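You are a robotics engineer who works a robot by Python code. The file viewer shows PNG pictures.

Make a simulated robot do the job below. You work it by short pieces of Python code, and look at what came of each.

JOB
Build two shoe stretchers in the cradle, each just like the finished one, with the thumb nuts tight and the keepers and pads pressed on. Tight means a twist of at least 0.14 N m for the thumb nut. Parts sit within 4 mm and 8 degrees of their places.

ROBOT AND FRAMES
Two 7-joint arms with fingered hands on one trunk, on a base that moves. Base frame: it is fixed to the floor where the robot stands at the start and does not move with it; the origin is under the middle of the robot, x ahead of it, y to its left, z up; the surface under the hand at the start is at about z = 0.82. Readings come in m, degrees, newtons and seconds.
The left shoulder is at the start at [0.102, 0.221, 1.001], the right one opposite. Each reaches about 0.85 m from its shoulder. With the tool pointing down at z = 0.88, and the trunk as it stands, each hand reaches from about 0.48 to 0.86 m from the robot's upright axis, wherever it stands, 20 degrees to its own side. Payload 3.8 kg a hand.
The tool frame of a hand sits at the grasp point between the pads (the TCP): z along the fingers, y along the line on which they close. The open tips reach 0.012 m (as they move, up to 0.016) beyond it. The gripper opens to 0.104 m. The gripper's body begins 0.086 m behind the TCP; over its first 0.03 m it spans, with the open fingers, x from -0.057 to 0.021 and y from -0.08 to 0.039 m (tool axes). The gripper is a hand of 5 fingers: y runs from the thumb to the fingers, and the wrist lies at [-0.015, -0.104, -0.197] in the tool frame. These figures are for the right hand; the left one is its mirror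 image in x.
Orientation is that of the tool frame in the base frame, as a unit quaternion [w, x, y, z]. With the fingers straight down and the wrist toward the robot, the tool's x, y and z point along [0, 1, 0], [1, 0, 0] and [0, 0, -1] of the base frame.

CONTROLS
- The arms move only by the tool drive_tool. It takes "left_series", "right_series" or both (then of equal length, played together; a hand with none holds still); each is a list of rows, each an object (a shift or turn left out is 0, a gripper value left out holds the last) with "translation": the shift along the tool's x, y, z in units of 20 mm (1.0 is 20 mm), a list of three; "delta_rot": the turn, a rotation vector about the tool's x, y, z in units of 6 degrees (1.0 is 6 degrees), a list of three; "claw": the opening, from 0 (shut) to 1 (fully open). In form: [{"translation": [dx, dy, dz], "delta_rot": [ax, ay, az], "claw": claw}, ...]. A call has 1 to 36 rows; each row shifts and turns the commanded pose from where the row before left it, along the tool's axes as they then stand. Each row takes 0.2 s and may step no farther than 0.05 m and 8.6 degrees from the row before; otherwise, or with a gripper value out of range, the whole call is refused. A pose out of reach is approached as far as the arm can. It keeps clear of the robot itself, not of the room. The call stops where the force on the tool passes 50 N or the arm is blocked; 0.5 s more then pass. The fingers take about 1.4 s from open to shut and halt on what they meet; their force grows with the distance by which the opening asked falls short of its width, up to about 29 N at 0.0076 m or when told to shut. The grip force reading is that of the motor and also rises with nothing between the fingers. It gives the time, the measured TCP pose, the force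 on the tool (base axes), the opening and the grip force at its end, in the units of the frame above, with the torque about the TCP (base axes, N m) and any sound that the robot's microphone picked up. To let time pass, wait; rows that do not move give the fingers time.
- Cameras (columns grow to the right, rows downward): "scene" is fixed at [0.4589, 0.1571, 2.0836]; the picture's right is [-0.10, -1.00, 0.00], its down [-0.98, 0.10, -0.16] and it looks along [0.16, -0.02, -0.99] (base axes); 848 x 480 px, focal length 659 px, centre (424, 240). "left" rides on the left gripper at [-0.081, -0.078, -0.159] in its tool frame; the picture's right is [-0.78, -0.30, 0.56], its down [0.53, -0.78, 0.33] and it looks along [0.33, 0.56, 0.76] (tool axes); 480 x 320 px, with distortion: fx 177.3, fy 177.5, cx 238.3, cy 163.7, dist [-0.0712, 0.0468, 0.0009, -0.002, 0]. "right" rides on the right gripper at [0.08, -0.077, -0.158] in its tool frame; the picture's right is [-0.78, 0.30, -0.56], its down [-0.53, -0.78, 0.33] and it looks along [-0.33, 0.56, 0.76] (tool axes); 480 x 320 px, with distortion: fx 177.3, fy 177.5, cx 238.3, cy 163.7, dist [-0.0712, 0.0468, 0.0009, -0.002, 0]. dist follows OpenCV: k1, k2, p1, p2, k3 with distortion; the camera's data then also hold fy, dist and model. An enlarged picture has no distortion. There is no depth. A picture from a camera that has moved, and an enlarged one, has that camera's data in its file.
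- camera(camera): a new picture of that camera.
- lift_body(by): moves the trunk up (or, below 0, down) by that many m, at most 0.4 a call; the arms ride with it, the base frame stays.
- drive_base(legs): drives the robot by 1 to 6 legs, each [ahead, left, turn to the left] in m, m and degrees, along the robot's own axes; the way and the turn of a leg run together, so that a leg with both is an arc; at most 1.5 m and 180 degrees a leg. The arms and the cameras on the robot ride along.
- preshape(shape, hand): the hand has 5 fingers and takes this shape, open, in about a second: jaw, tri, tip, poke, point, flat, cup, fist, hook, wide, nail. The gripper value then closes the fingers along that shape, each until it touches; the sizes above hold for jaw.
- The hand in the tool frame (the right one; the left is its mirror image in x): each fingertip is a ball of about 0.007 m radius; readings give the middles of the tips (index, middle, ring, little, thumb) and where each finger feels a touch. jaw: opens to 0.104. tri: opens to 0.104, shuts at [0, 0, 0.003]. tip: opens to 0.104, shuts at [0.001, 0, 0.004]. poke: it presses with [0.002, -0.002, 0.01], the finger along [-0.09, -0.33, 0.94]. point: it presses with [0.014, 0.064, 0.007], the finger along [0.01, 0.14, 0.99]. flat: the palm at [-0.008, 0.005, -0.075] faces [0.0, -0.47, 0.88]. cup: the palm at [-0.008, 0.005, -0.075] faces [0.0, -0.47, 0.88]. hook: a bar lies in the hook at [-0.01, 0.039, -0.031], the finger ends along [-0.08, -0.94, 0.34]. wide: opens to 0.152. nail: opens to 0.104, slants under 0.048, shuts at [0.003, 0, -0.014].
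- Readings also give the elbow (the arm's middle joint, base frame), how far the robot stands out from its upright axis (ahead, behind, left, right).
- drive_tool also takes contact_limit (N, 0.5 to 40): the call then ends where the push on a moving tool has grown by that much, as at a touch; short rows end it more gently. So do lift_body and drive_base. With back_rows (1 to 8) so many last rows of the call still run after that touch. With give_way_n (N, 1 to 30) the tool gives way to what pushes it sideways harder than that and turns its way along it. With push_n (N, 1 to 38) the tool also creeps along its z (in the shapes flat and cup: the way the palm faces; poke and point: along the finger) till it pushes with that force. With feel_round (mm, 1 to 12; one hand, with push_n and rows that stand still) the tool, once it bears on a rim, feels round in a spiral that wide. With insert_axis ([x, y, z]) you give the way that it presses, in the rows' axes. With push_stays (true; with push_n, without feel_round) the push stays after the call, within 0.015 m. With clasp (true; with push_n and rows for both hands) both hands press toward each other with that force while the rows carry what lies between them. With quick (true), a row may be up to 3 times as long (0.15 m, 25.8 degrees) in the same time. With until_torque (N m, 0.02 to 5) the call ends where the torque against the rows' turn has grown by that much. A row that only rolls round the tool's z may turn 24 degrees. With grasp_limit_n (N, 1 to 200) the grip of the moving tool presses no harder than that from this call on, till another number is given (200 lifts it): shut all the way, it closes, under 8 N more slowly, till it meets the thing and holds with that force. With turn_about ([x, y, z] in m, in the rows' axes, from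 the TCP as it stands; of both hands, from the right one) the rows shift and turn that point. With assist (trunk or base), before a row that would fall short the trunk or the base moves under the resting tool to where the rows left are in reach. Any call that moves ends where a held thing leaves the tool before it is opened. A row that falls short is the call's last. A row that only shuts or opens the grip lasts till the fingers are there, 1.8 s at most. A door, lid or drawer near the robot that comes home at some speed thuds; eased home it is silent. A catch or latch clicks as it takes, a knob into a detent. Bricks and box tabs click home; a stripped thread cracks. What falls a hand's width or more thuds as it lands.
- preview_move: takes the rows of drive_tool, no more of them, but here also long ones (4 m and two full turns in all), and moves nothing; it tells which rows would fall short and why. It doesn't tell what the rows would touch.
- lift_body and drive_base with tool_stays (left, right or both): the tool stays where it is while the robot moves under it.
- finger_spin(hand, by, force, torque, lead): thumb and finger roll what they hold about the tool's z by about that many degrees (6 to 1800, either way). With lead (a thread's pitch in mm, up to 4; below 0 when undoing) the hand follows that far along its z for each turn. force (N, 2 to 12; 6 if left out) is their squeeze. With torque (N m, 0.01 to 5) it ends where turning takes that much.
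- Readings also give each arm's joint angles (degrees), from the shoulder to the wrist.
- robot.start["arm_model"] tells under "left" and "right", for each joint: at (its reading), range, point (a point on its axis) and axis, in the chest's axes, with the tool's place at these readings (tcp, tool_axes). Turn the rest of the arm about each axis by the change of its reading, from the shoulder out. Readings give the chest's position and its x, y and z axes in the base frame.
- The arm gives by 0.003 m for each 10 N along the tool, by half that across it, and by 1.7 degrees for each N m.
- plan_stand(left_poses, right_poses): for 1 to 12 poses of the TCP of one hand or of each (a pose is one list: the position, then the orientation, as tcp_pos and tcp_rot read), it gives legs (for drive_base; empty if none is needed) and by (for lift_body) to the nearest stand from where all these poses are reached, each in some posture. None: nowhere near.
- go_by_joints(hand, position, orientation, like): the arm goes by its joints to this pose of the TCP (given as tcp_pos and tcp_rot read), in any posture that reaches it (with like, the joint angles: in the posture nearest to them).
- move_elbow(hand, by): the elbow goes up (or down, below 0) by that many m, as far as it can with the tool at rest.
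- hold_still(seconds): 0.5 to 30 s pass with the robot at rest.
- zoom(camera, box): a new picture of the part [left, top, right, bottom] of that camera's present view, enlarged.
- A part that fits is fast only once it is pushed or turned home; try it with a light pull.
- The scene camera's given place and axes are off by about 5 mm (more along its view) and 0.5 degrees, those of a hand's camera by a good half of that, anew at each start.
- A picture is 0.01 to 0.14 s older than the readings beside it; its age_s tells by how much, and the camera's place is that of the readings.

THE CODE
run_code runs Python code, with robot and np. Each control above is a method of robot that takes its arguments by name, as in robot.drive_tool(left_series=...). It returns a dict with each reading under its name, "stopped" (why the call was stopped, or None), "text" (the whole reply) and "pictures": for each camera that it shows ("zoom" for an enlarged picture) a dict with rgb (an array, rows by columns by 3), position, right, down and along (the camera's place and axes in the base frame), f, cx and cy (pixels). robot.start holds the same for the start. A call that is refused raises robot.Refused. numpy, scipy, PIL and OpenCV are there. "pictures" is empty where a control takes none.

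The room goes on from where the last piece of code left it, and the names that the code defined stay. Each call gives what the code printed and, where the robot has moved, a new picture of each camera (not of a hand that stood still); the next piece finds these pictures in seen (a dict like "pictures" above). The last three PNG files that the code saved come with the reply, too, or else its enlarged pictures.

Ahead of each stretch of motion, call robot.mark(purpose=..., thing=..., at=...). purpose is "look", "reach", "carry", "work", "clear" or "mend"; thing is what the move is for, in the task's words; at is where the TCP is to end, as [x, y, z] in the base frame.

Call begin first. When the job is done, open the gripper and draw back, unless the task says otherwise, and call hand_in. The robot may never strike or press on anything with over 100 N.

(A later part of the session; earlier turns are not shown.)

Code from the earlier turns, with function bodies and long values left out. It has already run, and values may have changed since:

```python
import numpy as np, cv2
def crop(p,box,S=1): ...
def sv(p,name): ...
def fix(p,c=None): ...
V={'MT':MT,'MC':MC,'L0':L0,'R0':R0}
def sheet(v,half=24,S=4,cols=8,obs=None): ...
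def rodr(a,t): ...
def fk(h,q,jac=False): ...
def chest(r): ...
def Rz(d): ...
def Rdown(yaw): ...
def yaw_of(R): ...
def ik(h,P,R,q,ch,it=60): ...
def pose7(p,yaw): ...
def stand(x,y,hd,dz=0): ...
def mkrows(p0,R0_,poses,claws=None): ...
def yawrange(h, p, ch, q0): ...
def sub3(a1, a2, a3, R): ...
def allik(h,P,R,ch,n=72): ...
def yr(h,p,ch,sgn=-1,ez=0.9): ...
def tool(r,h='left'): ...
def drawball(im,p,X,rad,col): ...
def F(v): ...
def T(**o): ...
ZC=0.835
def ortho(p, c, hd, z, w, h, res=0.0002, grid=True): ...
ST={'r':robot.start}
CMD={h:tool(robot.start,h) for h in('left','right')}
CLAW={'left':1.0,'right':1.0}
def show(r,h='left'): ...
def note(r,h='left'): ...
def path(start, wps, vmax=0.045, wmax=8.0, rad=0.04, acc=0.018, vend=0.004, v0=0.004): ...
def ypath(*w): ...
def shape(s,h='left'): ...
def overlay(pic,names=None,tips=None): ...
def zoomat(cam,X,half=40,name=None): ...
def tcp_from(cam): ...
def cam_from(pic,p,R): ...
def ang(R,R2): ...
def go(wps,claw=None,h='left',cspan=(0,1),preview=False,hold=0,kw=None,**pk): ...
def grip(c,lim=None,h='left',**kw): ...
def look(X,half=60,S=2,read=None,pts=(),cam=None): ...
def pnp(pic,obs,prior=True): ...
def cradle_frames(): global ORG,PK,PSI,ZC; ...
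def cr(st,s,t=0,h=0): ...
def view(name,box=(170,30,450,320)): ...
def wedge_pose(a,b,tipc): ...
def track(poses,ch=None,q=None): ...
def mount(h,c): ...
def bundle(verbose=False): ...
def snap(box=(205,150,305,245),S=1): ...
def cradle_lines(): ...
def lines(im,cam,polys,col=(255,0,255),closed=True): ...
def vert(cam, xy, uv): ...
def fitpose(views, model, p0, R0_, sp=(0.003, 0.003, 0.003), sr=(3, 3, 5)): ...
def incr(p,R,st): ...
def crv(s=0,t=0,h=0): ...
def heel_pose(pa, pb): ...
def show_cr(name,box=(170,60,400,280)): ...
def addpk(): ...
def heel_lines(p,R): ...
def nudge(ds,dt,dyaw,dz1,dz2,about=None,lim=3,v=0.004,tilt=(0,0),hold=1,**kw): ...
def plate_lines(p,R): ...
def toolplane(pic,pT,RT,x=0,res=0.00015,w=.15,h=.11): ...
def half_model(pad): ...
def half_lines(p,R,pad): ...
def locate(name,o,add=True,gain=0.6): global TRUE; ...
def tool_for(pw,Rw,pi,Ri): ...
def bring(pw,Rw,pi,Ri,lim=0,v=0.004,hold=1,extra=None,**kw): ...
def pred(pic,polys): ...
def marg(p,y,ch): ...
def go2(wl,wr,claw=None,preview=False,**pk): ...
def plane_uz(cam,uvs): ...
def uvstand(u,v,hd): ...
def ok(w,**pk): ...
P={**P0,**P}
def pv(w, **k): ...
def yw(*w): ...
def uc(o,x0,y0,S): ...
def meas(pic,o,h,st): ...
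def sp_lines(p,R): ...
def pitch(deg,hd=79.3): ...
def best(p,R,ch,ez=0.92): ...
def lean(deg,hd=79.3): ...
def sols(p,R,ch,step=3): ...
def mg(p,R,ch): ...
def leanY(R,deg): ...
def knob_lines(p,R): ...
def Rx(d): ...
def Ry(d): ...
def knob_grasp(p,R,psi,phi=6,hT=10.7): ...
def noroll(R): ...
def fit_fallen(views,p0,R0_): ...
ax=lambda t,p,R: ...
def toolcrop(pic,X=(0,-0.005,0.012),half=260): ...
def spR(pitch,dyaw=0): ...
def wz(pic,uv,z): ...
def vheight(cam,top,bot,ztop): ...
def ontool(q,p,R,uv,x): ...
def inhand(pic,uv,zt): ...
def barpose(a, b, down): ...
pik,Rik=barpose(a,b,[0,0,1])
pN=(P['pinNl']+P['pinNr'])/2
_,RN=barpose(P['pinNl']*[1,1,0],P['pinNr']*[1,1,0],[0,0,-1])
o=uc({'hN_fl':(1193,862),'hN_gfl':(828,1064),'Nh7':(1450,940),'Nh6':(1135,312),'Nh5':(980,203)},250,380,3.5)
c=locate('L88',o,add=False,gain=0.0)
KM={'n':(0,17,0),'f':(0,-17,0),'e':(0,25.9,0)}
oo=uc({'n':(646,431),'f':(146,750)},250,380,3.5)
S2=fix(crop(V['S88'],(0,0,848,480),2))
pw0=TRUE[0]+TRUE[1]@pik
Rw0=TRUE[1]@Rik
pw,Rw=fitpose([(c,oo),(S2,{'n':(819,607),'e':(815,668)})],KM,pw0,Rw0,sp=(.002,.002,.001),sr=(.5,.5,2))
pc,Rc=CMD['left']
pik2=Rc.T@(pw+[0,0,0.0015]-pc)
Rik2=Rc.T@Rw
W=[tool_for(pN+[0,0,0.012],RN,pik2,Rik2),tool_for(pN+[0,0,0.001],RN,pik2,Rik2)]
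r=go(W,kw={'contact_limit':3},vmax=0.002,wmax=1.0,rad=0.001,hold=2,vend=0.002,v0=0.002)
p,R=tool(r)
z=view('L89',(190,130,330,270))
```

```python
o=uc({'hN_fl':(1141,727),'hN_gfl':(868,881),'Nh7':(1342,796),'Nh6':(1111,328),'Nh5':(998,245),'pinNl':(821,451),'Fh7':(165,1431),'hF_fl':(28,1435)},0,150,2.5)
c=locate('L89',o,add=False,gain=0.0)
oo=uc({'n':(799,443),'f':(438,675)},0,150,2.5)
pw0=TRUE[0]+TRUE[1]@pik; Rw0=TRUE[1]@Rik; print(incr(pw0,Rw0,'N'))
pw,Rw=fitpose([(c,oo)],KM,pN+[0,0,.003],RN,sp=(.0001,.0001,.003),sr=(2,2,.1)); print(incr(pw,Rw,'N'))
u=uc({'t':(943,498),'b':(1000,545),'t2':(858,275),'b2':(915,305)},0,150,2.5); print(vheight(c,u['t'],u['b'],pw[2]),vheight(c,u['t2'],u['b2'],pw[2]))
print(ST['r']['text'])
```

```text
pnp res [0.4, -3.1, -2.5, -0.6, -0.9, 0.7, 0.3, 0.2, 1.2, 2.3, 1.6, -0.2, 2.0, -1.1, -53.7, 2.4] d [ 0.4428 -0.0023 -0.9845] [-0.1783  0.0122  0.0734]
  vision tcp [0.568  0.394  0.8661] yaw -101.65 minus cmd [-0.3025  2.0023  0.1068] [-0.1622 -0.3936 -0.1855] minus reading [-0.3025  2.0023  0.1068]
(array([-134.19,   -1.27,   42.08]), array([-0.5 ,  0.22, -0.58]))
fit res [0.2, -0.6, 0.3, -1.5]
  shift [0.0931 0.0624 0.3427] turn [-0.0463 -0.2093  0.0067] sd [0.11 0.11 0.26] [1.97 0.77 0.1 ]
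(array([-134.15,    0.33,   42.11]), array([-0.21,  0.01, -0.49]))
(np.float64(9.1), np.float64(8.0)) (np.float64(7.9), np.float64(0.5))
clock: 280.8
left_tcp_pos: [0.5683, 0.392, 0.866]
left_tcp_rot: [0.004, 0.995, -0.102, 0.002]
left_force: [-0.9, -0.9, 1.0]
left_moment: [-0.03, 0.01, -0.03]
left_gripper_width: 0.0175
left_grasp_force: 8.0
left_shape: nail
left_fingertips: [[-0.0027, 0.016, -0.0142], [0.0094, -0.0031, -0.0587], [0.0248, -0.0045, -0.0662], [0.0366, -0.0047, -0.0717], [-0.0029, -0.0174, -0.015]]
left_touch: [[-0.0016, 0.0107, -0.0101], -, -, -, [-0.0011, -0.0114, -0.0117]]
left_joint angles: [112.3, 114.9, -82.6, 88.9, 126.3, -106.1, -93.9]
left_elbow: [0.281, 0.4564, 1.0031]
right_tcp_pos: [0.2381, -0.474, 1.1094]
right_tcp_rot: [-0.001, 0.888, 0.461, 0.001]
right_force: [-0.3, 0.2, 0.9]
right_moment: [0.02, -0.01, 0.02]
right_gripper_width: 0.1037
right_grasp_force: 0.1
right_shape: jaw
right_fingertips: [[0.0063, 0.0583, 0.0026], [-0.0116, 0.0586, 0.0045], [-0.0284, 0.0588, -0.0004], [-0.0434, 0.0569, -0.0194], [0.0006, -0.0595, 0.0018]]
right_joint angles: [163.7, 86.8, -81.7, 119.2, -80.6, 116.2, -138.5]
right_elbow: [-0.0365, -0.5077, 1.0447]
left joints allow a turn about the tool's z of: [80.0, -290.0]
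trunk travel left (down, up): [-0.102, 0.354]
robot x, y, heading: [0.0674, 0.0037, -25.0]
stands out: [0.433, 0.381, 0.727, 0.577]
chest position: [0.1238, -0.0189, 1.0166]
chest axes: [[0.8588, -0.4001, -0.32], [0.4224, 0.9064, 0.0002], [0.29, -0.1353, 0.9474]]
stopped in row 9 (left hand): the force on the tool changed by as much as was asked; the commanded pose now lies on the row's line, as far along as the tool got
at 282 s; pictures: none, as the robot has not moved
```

```python
def top_pose(X,R): return X-R@np.array([-0.0027,-0.0005,-0.006])
Rp=CMD['left'][1]; p=CMD['left'][0]
Xn=pN+crv(0,13,0); Xn[2]=ZC+0.0421
robot.mark(purpose='work',thing='keeper',at=top_pose(Xn,Rp).tolist())
r=grip(0.27)
a=top_pose(Xn,Rp)
r=go([(p+[0,0,0.016],Rp),(a+[0,0,0.006],Rp)],claw=0.0,cspan=(0.5,1.0),vmax=0.008,acc=0.008,rad=0.004,hold=2,kw={'grasp_limit_n':20}); print(r['left_fingertips'],r.get('left_touch'))
z=view('L90',(190,130,330,270)); sv(overlay(crop(z,(0,150,620,750),2.5),['pinNl','pinNr']),'a.png')
```

```text
t=283.6 stop=None p=[0.5684 0.392  0.8655] yaw=-101.71 tilt=0.51 F=[0.6, 0.4, 0.4] M=[-0.01, -0.02, 0.01] w=0.0289 g=0.1
   q | [112.4, 114.9, -82.7, 89.0, 126.3, -106.0, -93.9] | elbow | [0.2794, 0.4543, 1.0016] | left_mean force: [-0.27, 0.0, 0.82] | right_mean force: [0.05, 0.06, -0.13] | left joints allow a turn about the tool's z of: [80.0, -290.0]
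   tips [[-0.0015, 0.0223, -0.0135], [0.0097, -0.004, -0.0525], [-0.0023, -0.0224, -0.015]]
t=285.4 stop=None p=[0.5569 0.3959 0.8806] yaw=-101.71 tilt=0.51 F=[0.2, 1.0, 0.0] M=[0.0, 0.0, 0.0] w=0.0026 g=0.1
   q | [112.4, 116.5, -80.1, 90.2, 126.9, -108.3, -92.6] | elbow | [0.2731, 0.4601, 1.0007] | left_mean force: [0.13, -0.41, 0.3] | right_mean force: [-0.02, -0.05, 0.1] | left joints allow a turn about the tool's z of: [80.0, -290.0]
   rows 6 err mm [ 0.3205  0.6512 -1.0353] deg [-0.3335 -0.1271 -0.2452]
[[-0.0035, 0.0066, -0.0126], [0.0095, -0.0047, -0.0467], [0.0252, -0.0069, -0.0547], [0.0361, -0.0083, -0.0625], [-0.0015, -0.0109, -0.0146]] None
at 285 s; pictures: scene, left, a.png
```

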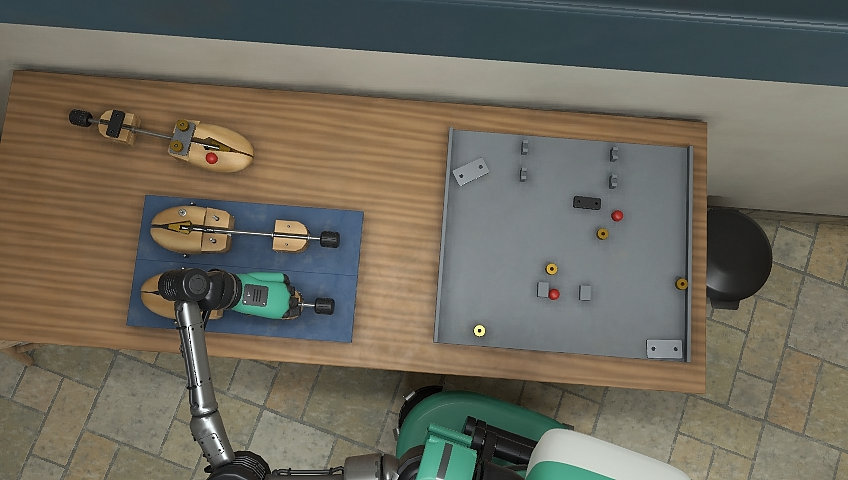

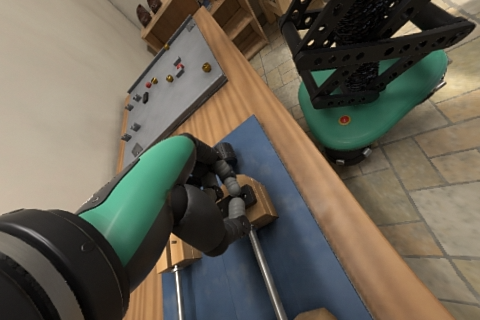

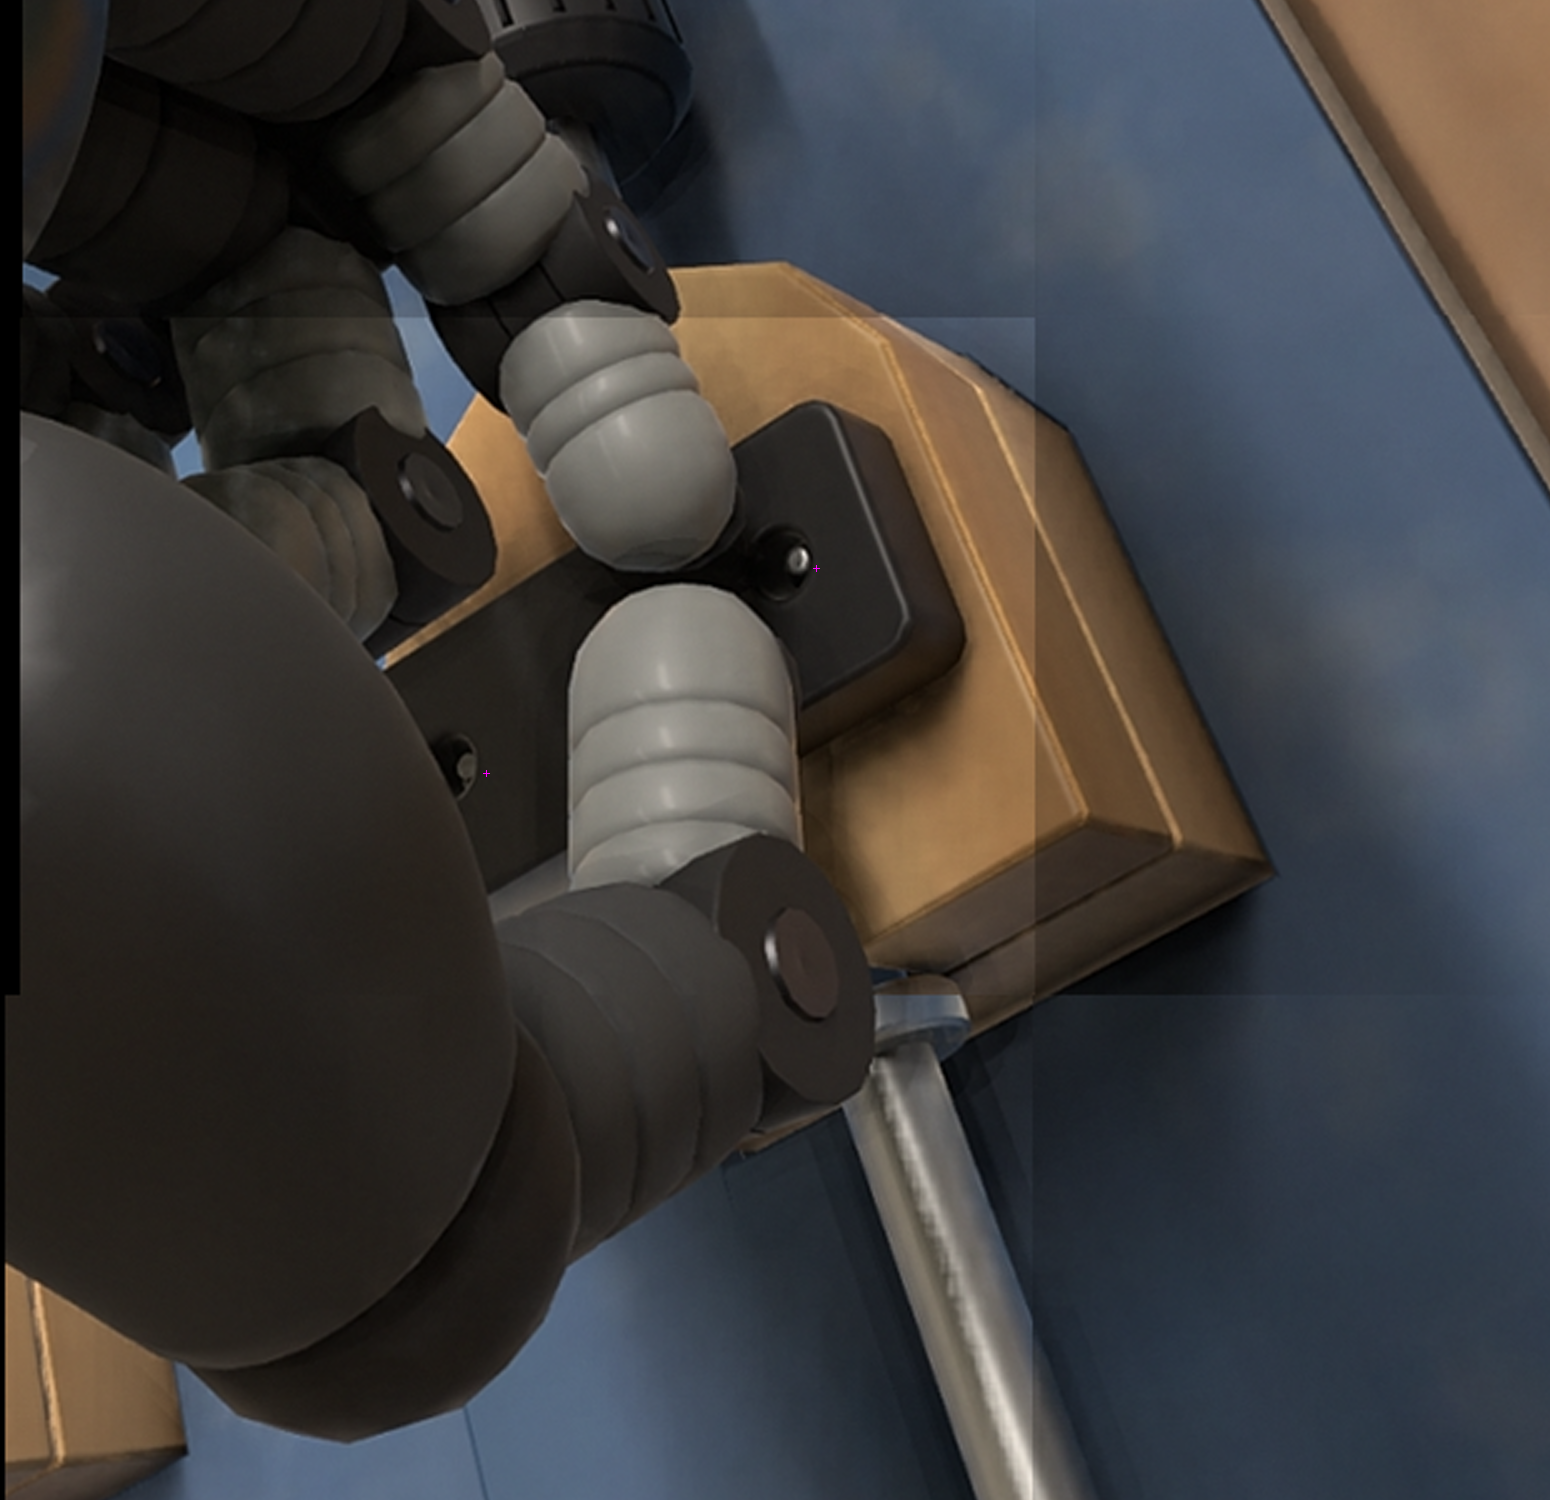

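```python
p,R=CMD['left']
r=robot.drive_tool(left_series=[{'translation':[0,0.05,0.1]}]+[{}]*6,push_n=22); note(r); print(r['left_fingertips'],r.get('left_touch')); print([l for l in r['text'].split('\n') if 'sound' in l or 'click' in l or 'push' in l])
z=view('L91',(190,130,330,270)); sv(crop(z,(0,150,620,750),2.5),'a.png')
```

```text
t=287.2 stop=None p=[0.5553 0.3927 0.872 ] yaw=-101.71 tilt=0.77 F=[1.4, 0.4, 21.6] M=[-0.11, 0.21, -0.03] w=0.0001 g=19.4
   q | [112.1, 116.9, -81.5, 90.7, 127.2, -106.8, -93.5] | elbow | [0.2691, 0.4541, 1.0052] | left_mean force: [1.13, -0.65, 18.59] | left_touch: [[-0.0047, 0.0012, -0.0101], -, -, -, -] | right_mean force: [0.2, -0.02, 0.01] | left joints allow a turn about the tool's z of: [80.0, -290.0] | heard: snap
[[-0.0049, 0.0034, -0.0164], [0.0083, -0.0029, -0.058], [0.0243, -0.0065, -0.0649], [0.0362, -0.0052, -0.0698], [-0.0034, -0.0072, -0.0173]] [[-0.0047, 0.0012, -0.0101], None, None, None, None]
[]
at 287 s; pictures: scene, left, a.png
```

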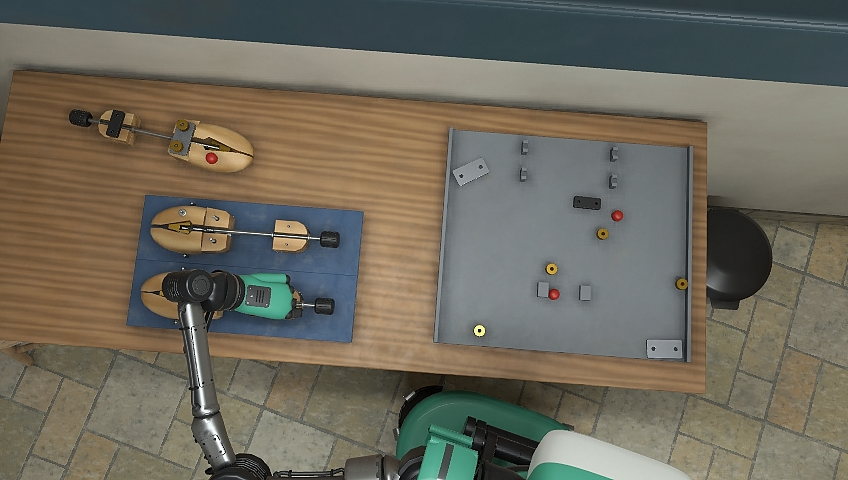

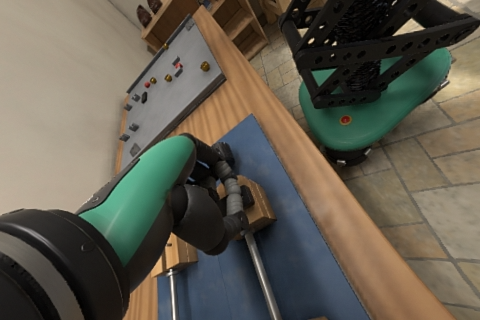

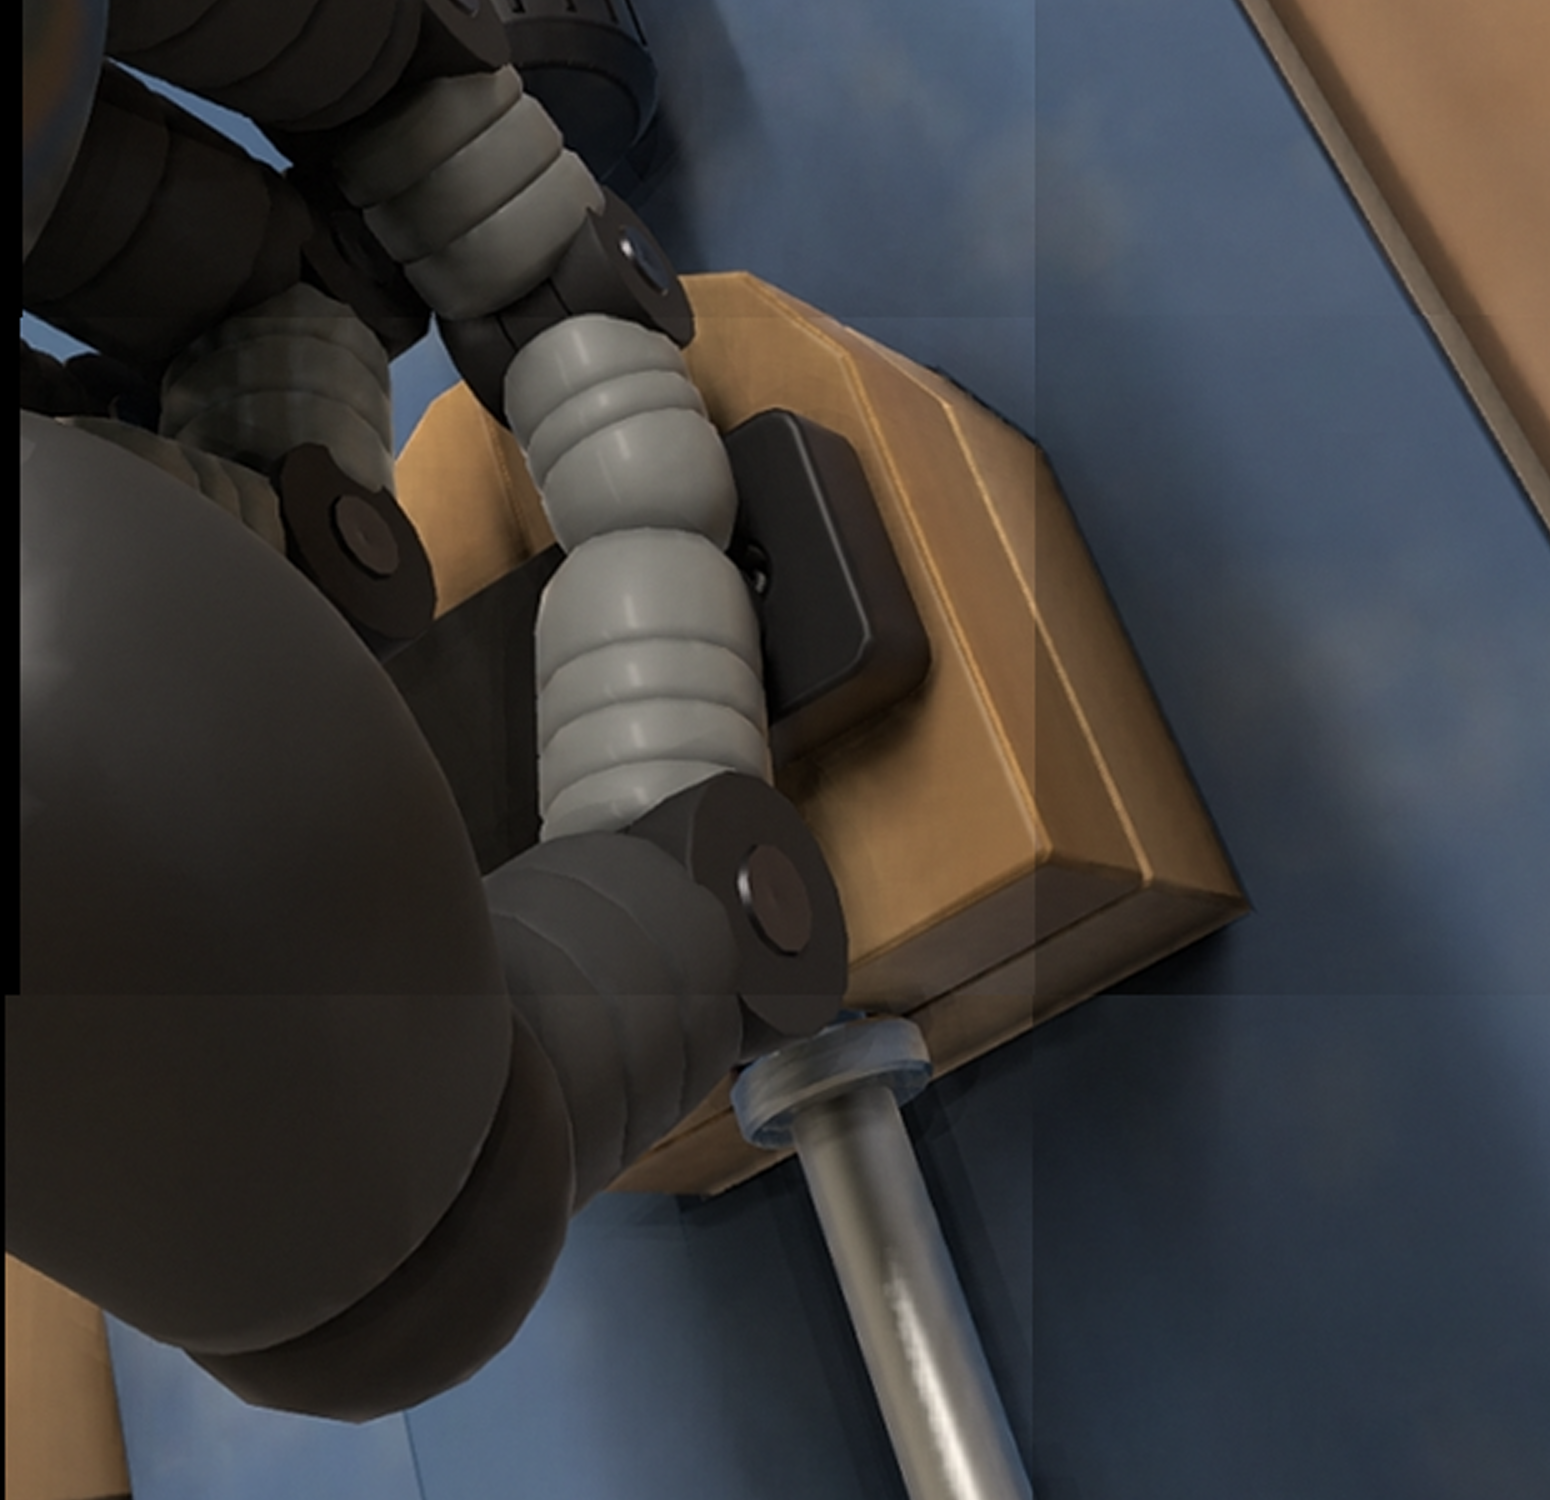

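```python
print(r['text'].split('\n')[-3:])
CMD['left']=(tool(r)[0],Rp)
Xf=pN+crv(-1.5,-13,0); Xf[2]=ZC+0.0421; b=top_pose(Xf,Rp)
robot.mark(purpose='work',thing='keeper',at=b.tolist())
p=CMD['left'][0]
r=go([(p+[0,0,0.008],Rp),(b+[0,0,0.004],Rp)],vmax=0.012,acc=0.01,rad=0.004,hold=1); print(r['left_fingertips'],r.get('left_touch'))
z=view('L92',(190,130,330,270)); sv(crop(z,(0,150,720,750),2.2),'a.png')
V['S92']=zoomat('scene',cr('N',-134,0,40),half=70); sv(crop(V['S92'],(250,150,650,400),4),'b.png')
```

```text
['chest position: [0.1229, -0.0201, 1.0173]', 'chest axes: [[0.8593, -0.3997, -0.3191], [0.4224, 0.9064, 0.002], [0.2885, -0.1365, 0.9477]]', 'heard: snap']
t=288.4 stop=None p=[0.5819 0.3893 0.875 ] yaw=-101.71 tilt=0.41 F=[-2.8, -0.3, 5.0] M=[-0.01, 0.02, 0.0] w=0.0001 g=19.7
   q | [111.1, 111.9, -80.8, 85.8, 126.5, -106.8, -93.4] | elbow | [0.2951, 0.4546, 1.0066] | left joints allow a turn about the tool's z of: [20.0, -290.0]
   rows 5 err mm [ 0.0459  0.3319 -4.6353] deg [-0.2195 -0.1385 -0.2451]
[[-0.005, 0.0024, -0.015], [0.0083, -0.0018, -0.0586], [0.0258, -0.0038, -0.0654], [0.0362, -0.0052, -0.0698], [-0.0026, -0.0071, -0.0158]] None
at 288 s; pictures: scene, left, a.png, b.png
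```

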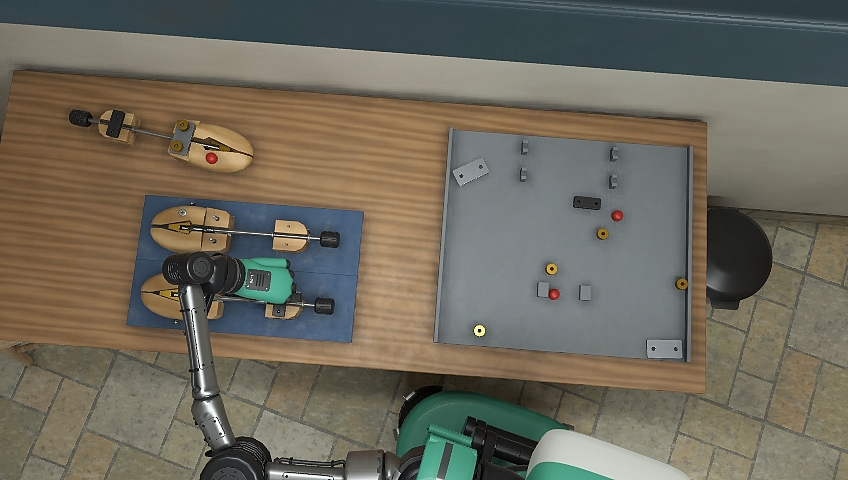

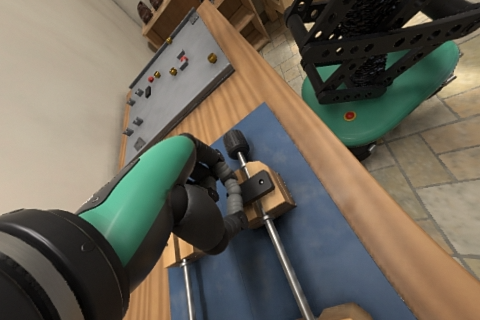

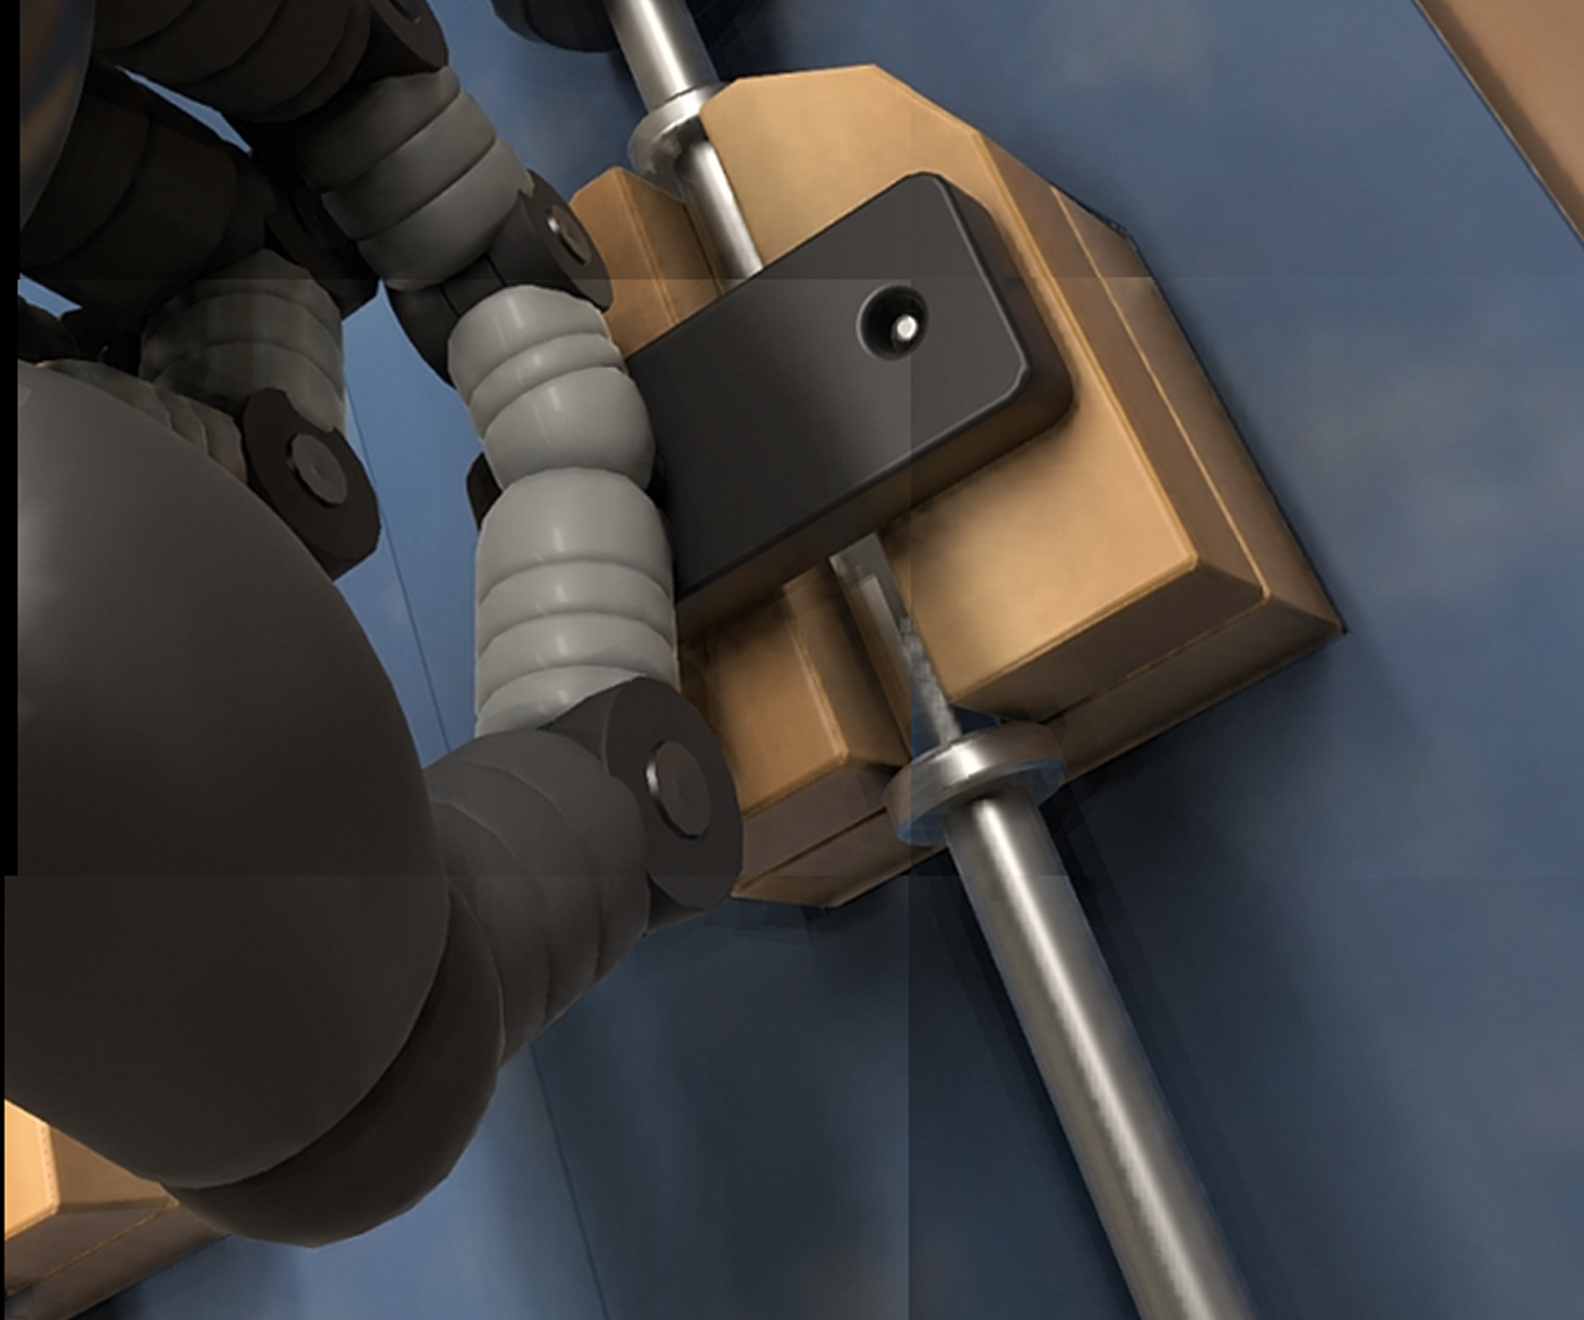

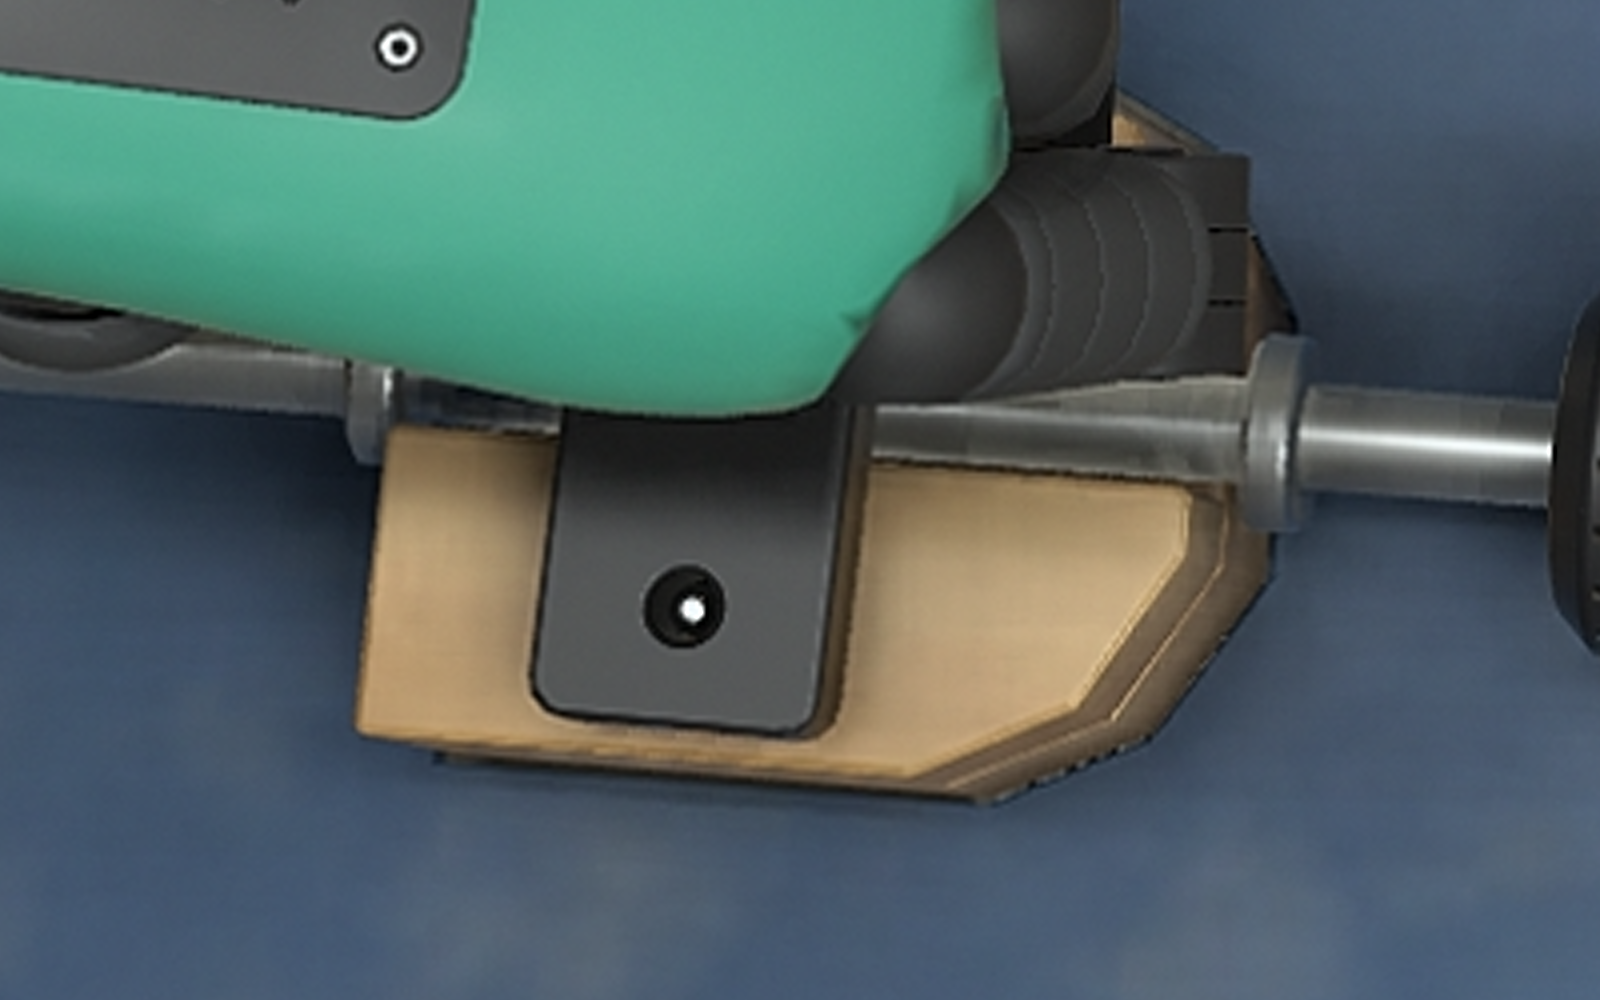

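```python
o=uc({'hN_fl':(1197,563),'hN_gfl':(950,703),'Nh7':(1349,632),'Nh6':(1133,236),'pinNl':(905,328)},0,150,2.2)
c=locate('L92',o,add=False,gain=0.0)
oo=uc({'n':(893,321)},0,150,2.2)
pw,Rw=fitpose([(c,oo)],KM,pN+[0,0,.003],RN,sp=(.0001,.0001,.003),sr=(.1,.1,.1)); print(incr(pw,Rw,'N'))
r=robot.drive_tool(left_series=[{}]*5,push_n=24); note(r); print(r['left_fingertips'],r.get('left_touch'))
```

```text
pnp res [1.4, -2.0, -2.0, -0.3, -0.0, 3.2, -1.3, -0.2, 1.5, 0.4] d [ 1.1318 -0.6173 -0.4609] [-0.022  -0.0102  0.0388]
  vision tcp [0.5817 0.3915 0.8732] yaw -101.66 minus cmd [-0.1945  2.4876 -6.4039] [-0.4203 -0.2023 -0.2   ] minus reading [-0.2404  2.1557 -1.7686]
fit res [0.1, -0.2]
  shift [ 0.0094  0.0044 -0.3901] turn [-0.     -0.0001 -0.0018] sd [0.09 0.1  0.36] [0.1 0.1 0.1]
(array([-134.22,    0.4 ,   41.37]), array([-0.  ,  0.  , -0.49]))
t=289.8 stop=None p=[0.5821 0.39   0.8706] yaw=-101.60 tilt=0.89 F=[3.5, 4.3, 25.3] M=[-0.14, 0.18, -0.01] w=0.0001 g=19.7
   q | [110.9, 111.9, -81.1, 85.7, 126.8, -106.3, -93.9] | elbow | [0.2951, 0.4546, 1.0066] | left_mean force: [0.03, 2.61, 19.5] | left_touch: [[-0.0052, -0.0009, -0.0095], -, -, -, -] | right_mean force: [-0.09, -0.09, -0.27] | left joints allow a turn about the tool's z of: [20.0, -290.0]
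[[-0.005, 0.0024, -0.015], [0.0083, -0.0018, -0.0586], [0.0258, -0.0038, -0.0654], [0.0362, -0.0052, -0.0698], [-0.0026, -0.0076, -0.0169]] [[-0.0052, -0.0009, -0.0095], None, None, None, None]
at 290 s; pictures: scene
```

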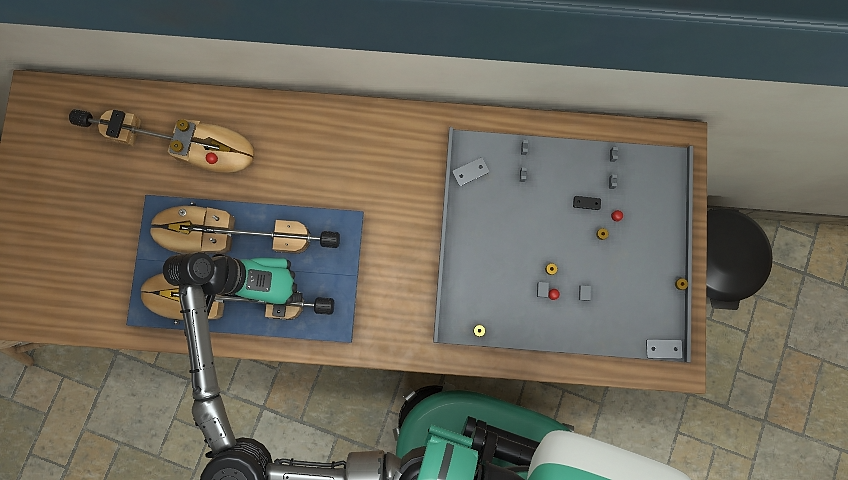

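```python
def after_push(r,R):
    p=tool(r)[0]; Fm=np.array(r['left_force']); z_=R[:,2]; fz=Fm@z_
    CMD['left']=(p-0.00028*fz*z_-0.00014*(Fm-fz*z_),R)
after_push(r,Rp); p=CMD['left'][0]; print(p)
K1=(P['k1a']+P['k1b'])/2; d=P['k1a']-P['k1b']; yk1=np.degrees(np.arctan2(d[1],d[0]))-90; print(K1,yk1)
Rk=Rdown(yk1); tgt=np.r_[K1[:2],0]-Rk@np.array([-0.0017,-0.0003,0])
robot.mark(purpose='reach',thing='keeper',at=[tgt[0],tgt[1],0.822])
W=[(np.r_[p[:2]+[0,-0.005],0.91],Rp),(np.array([0.64,0.10,0.92]),Rdown(-60)),(tgt+[0,0.01,0.89],Rk),(tgt+[0,0,0.838],Rk)]
if ok(W):
    r=go(W,claw=0.31,cspan=(0.15,0.7),hold=2); print(r['left_fingertips'])
    z=view('L93',(170,100,380,290)); sv(overlay(z,tips=r),'a.png')
```

```text
[0.5816 0.3894 0.8635]
[ 0.6978 -0.2029  0.8372] -12.577556037736173
18 rows: every row is in reach
t=294.5 stop=None p=[ 0.6969 -0.1999  0.8402] yaw=-12.91 tilt=0.41 F=[-0.3, -0.9, -0.8] M=[-0.01, -0.01, 0.01] w=0.032 g=0.1
   q | [107.9, 30.3, -83.4, 91.5, 53.7, -84.8, 72.8] | elbow | [0.5459, 0.1641, 0.9995] | left_mean force: [0.18, -0.16, -0.13] | right_mean force: [0.38, -0.04, 0.06] | left joints allow a turn about the tool's z of: [130.0, -90.0]
   rows 20 err mm [-1.5921  1.4141  2.2   ] deg [-0.1249 -0.3939 -0.3355]
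[[-0.0013, 0.0239, -0.0128], [0.0094, -0.0043, -0.0465], [0.0252, -0.0064, -0.0554], [0.0366, -0.0079, -0.0618], [-0.0017, -0.0239, -0.015]]
at 294 s; pictures: scene, left, a.png
```

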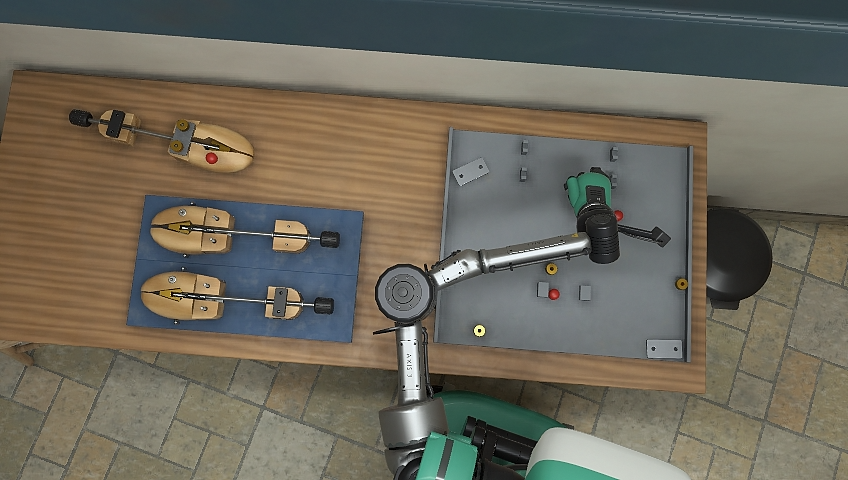

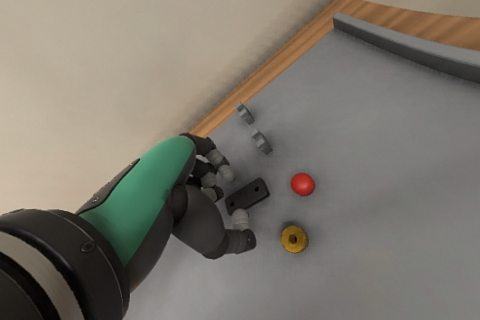

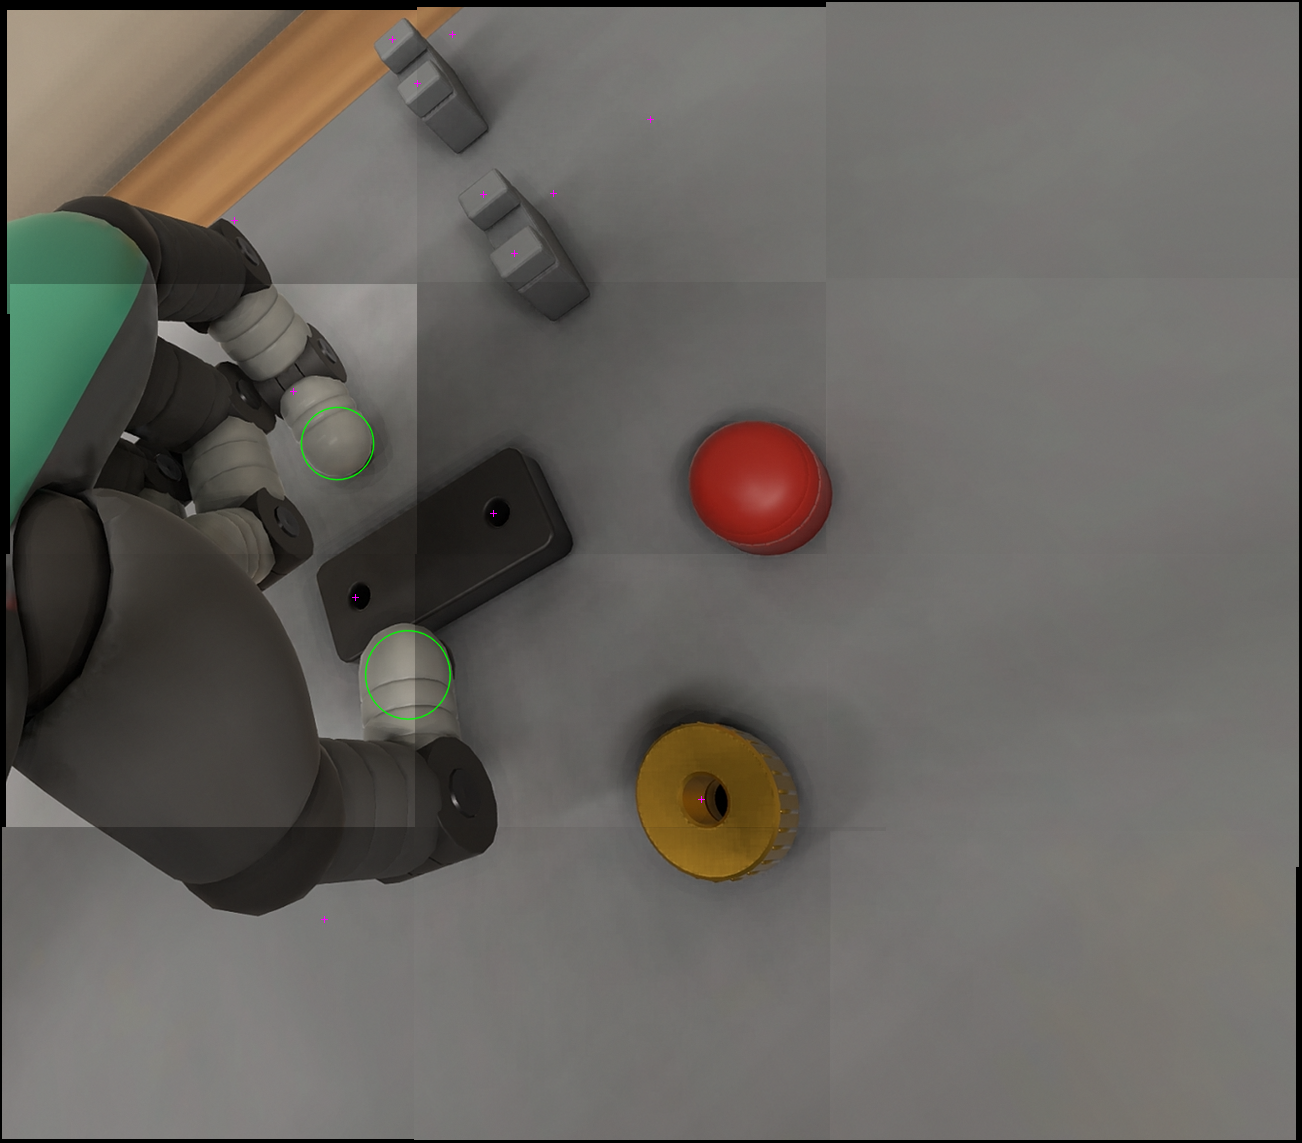

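```python
z=V['L93']
c=locate('L93',{'k1a':(359,596),'k1b':(497,512),'n3':(705,799)},add=False,gain=0.5)
sv(crop(z,(600,390,880,910),3.4),'b.png')
p=CMD['left'][0]
r=go([(tgt+[0,0,0.830],Rk),(tgt+[0,0,0.819],Rk)],kw={'contact_limit':3},vmax=0.004,vend=0.002,hold=1,rad=0.002)
print(r['left_fingertips'],r.get('left_touch'))
if r['stopped'] and tool(r)[0][2]<0.8245:
    r=robot.drive_tool(left_series=[{},{'claw':0.0}],push_n=3,grasp_limit_n=8); CLAW['left']=0.0; note(r); print(r['left_fingertips'],r.get('left_touch'))
    after_push(r,Rk)
z=view('L94',(190,130,270,270)); sv(crop(z,(0,150,500,750),2.5),'a.png')
```

```text
pnp res [-0.6, 0.7, 0.1, 0.1, 0.3, -0.6] d [-0.4225  0.107   0.1464] [-0.0454 -0.0512 -0.0445]
  vision tcp [ 0.6972 -0.1988  0.8402] yaw -12.90 minus cmd [-1.3337  2.4993  2.1653] [-0.0874 -0.4068 -0.3252] minus reading [ 0.2584  1.0852 -0.0347]
t=296.2 stop=None p=[ 0.7    -0.2008  0.8207] yaw=-12.43 tilt=0.32 F=[-0.1, 0.7, 2.5] M=[-0.02, -0.02, 0.01] w=0.0322 g=0.0
   q | [106.1, 29.9, -84.2, 91.0, 51.9, -83.6, 74.0] | elbow | [0.5464, 0.1583, 0.9909] | left_touch: [[-0.0064, 0.0199, -0.0074], -, -, -, [-0.0007, -0.0238, -0.0067]] | left joints allow a turn about the tool's z of: [120.0, -90.0]
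   rows 7 err mm [1.5079 0.5141 1.7   ] deg [-0.0355 -0.3224  0.1479]
[[-0.0021, 0.0225, -0.0137], [0.0094, -0.0043, -0.0465], [0.0252, -0.0064, -0.0554], [0.0366, -0.0079, -0.0618], [-0.0017, -0.0239, -0.015]] [[-0.0064, 0.0199, -0.0074], None, None, None, [-0.0007, -0.0238, -0.0067]]
at 296 s; pictures: scene, left, b.png, a.png
```

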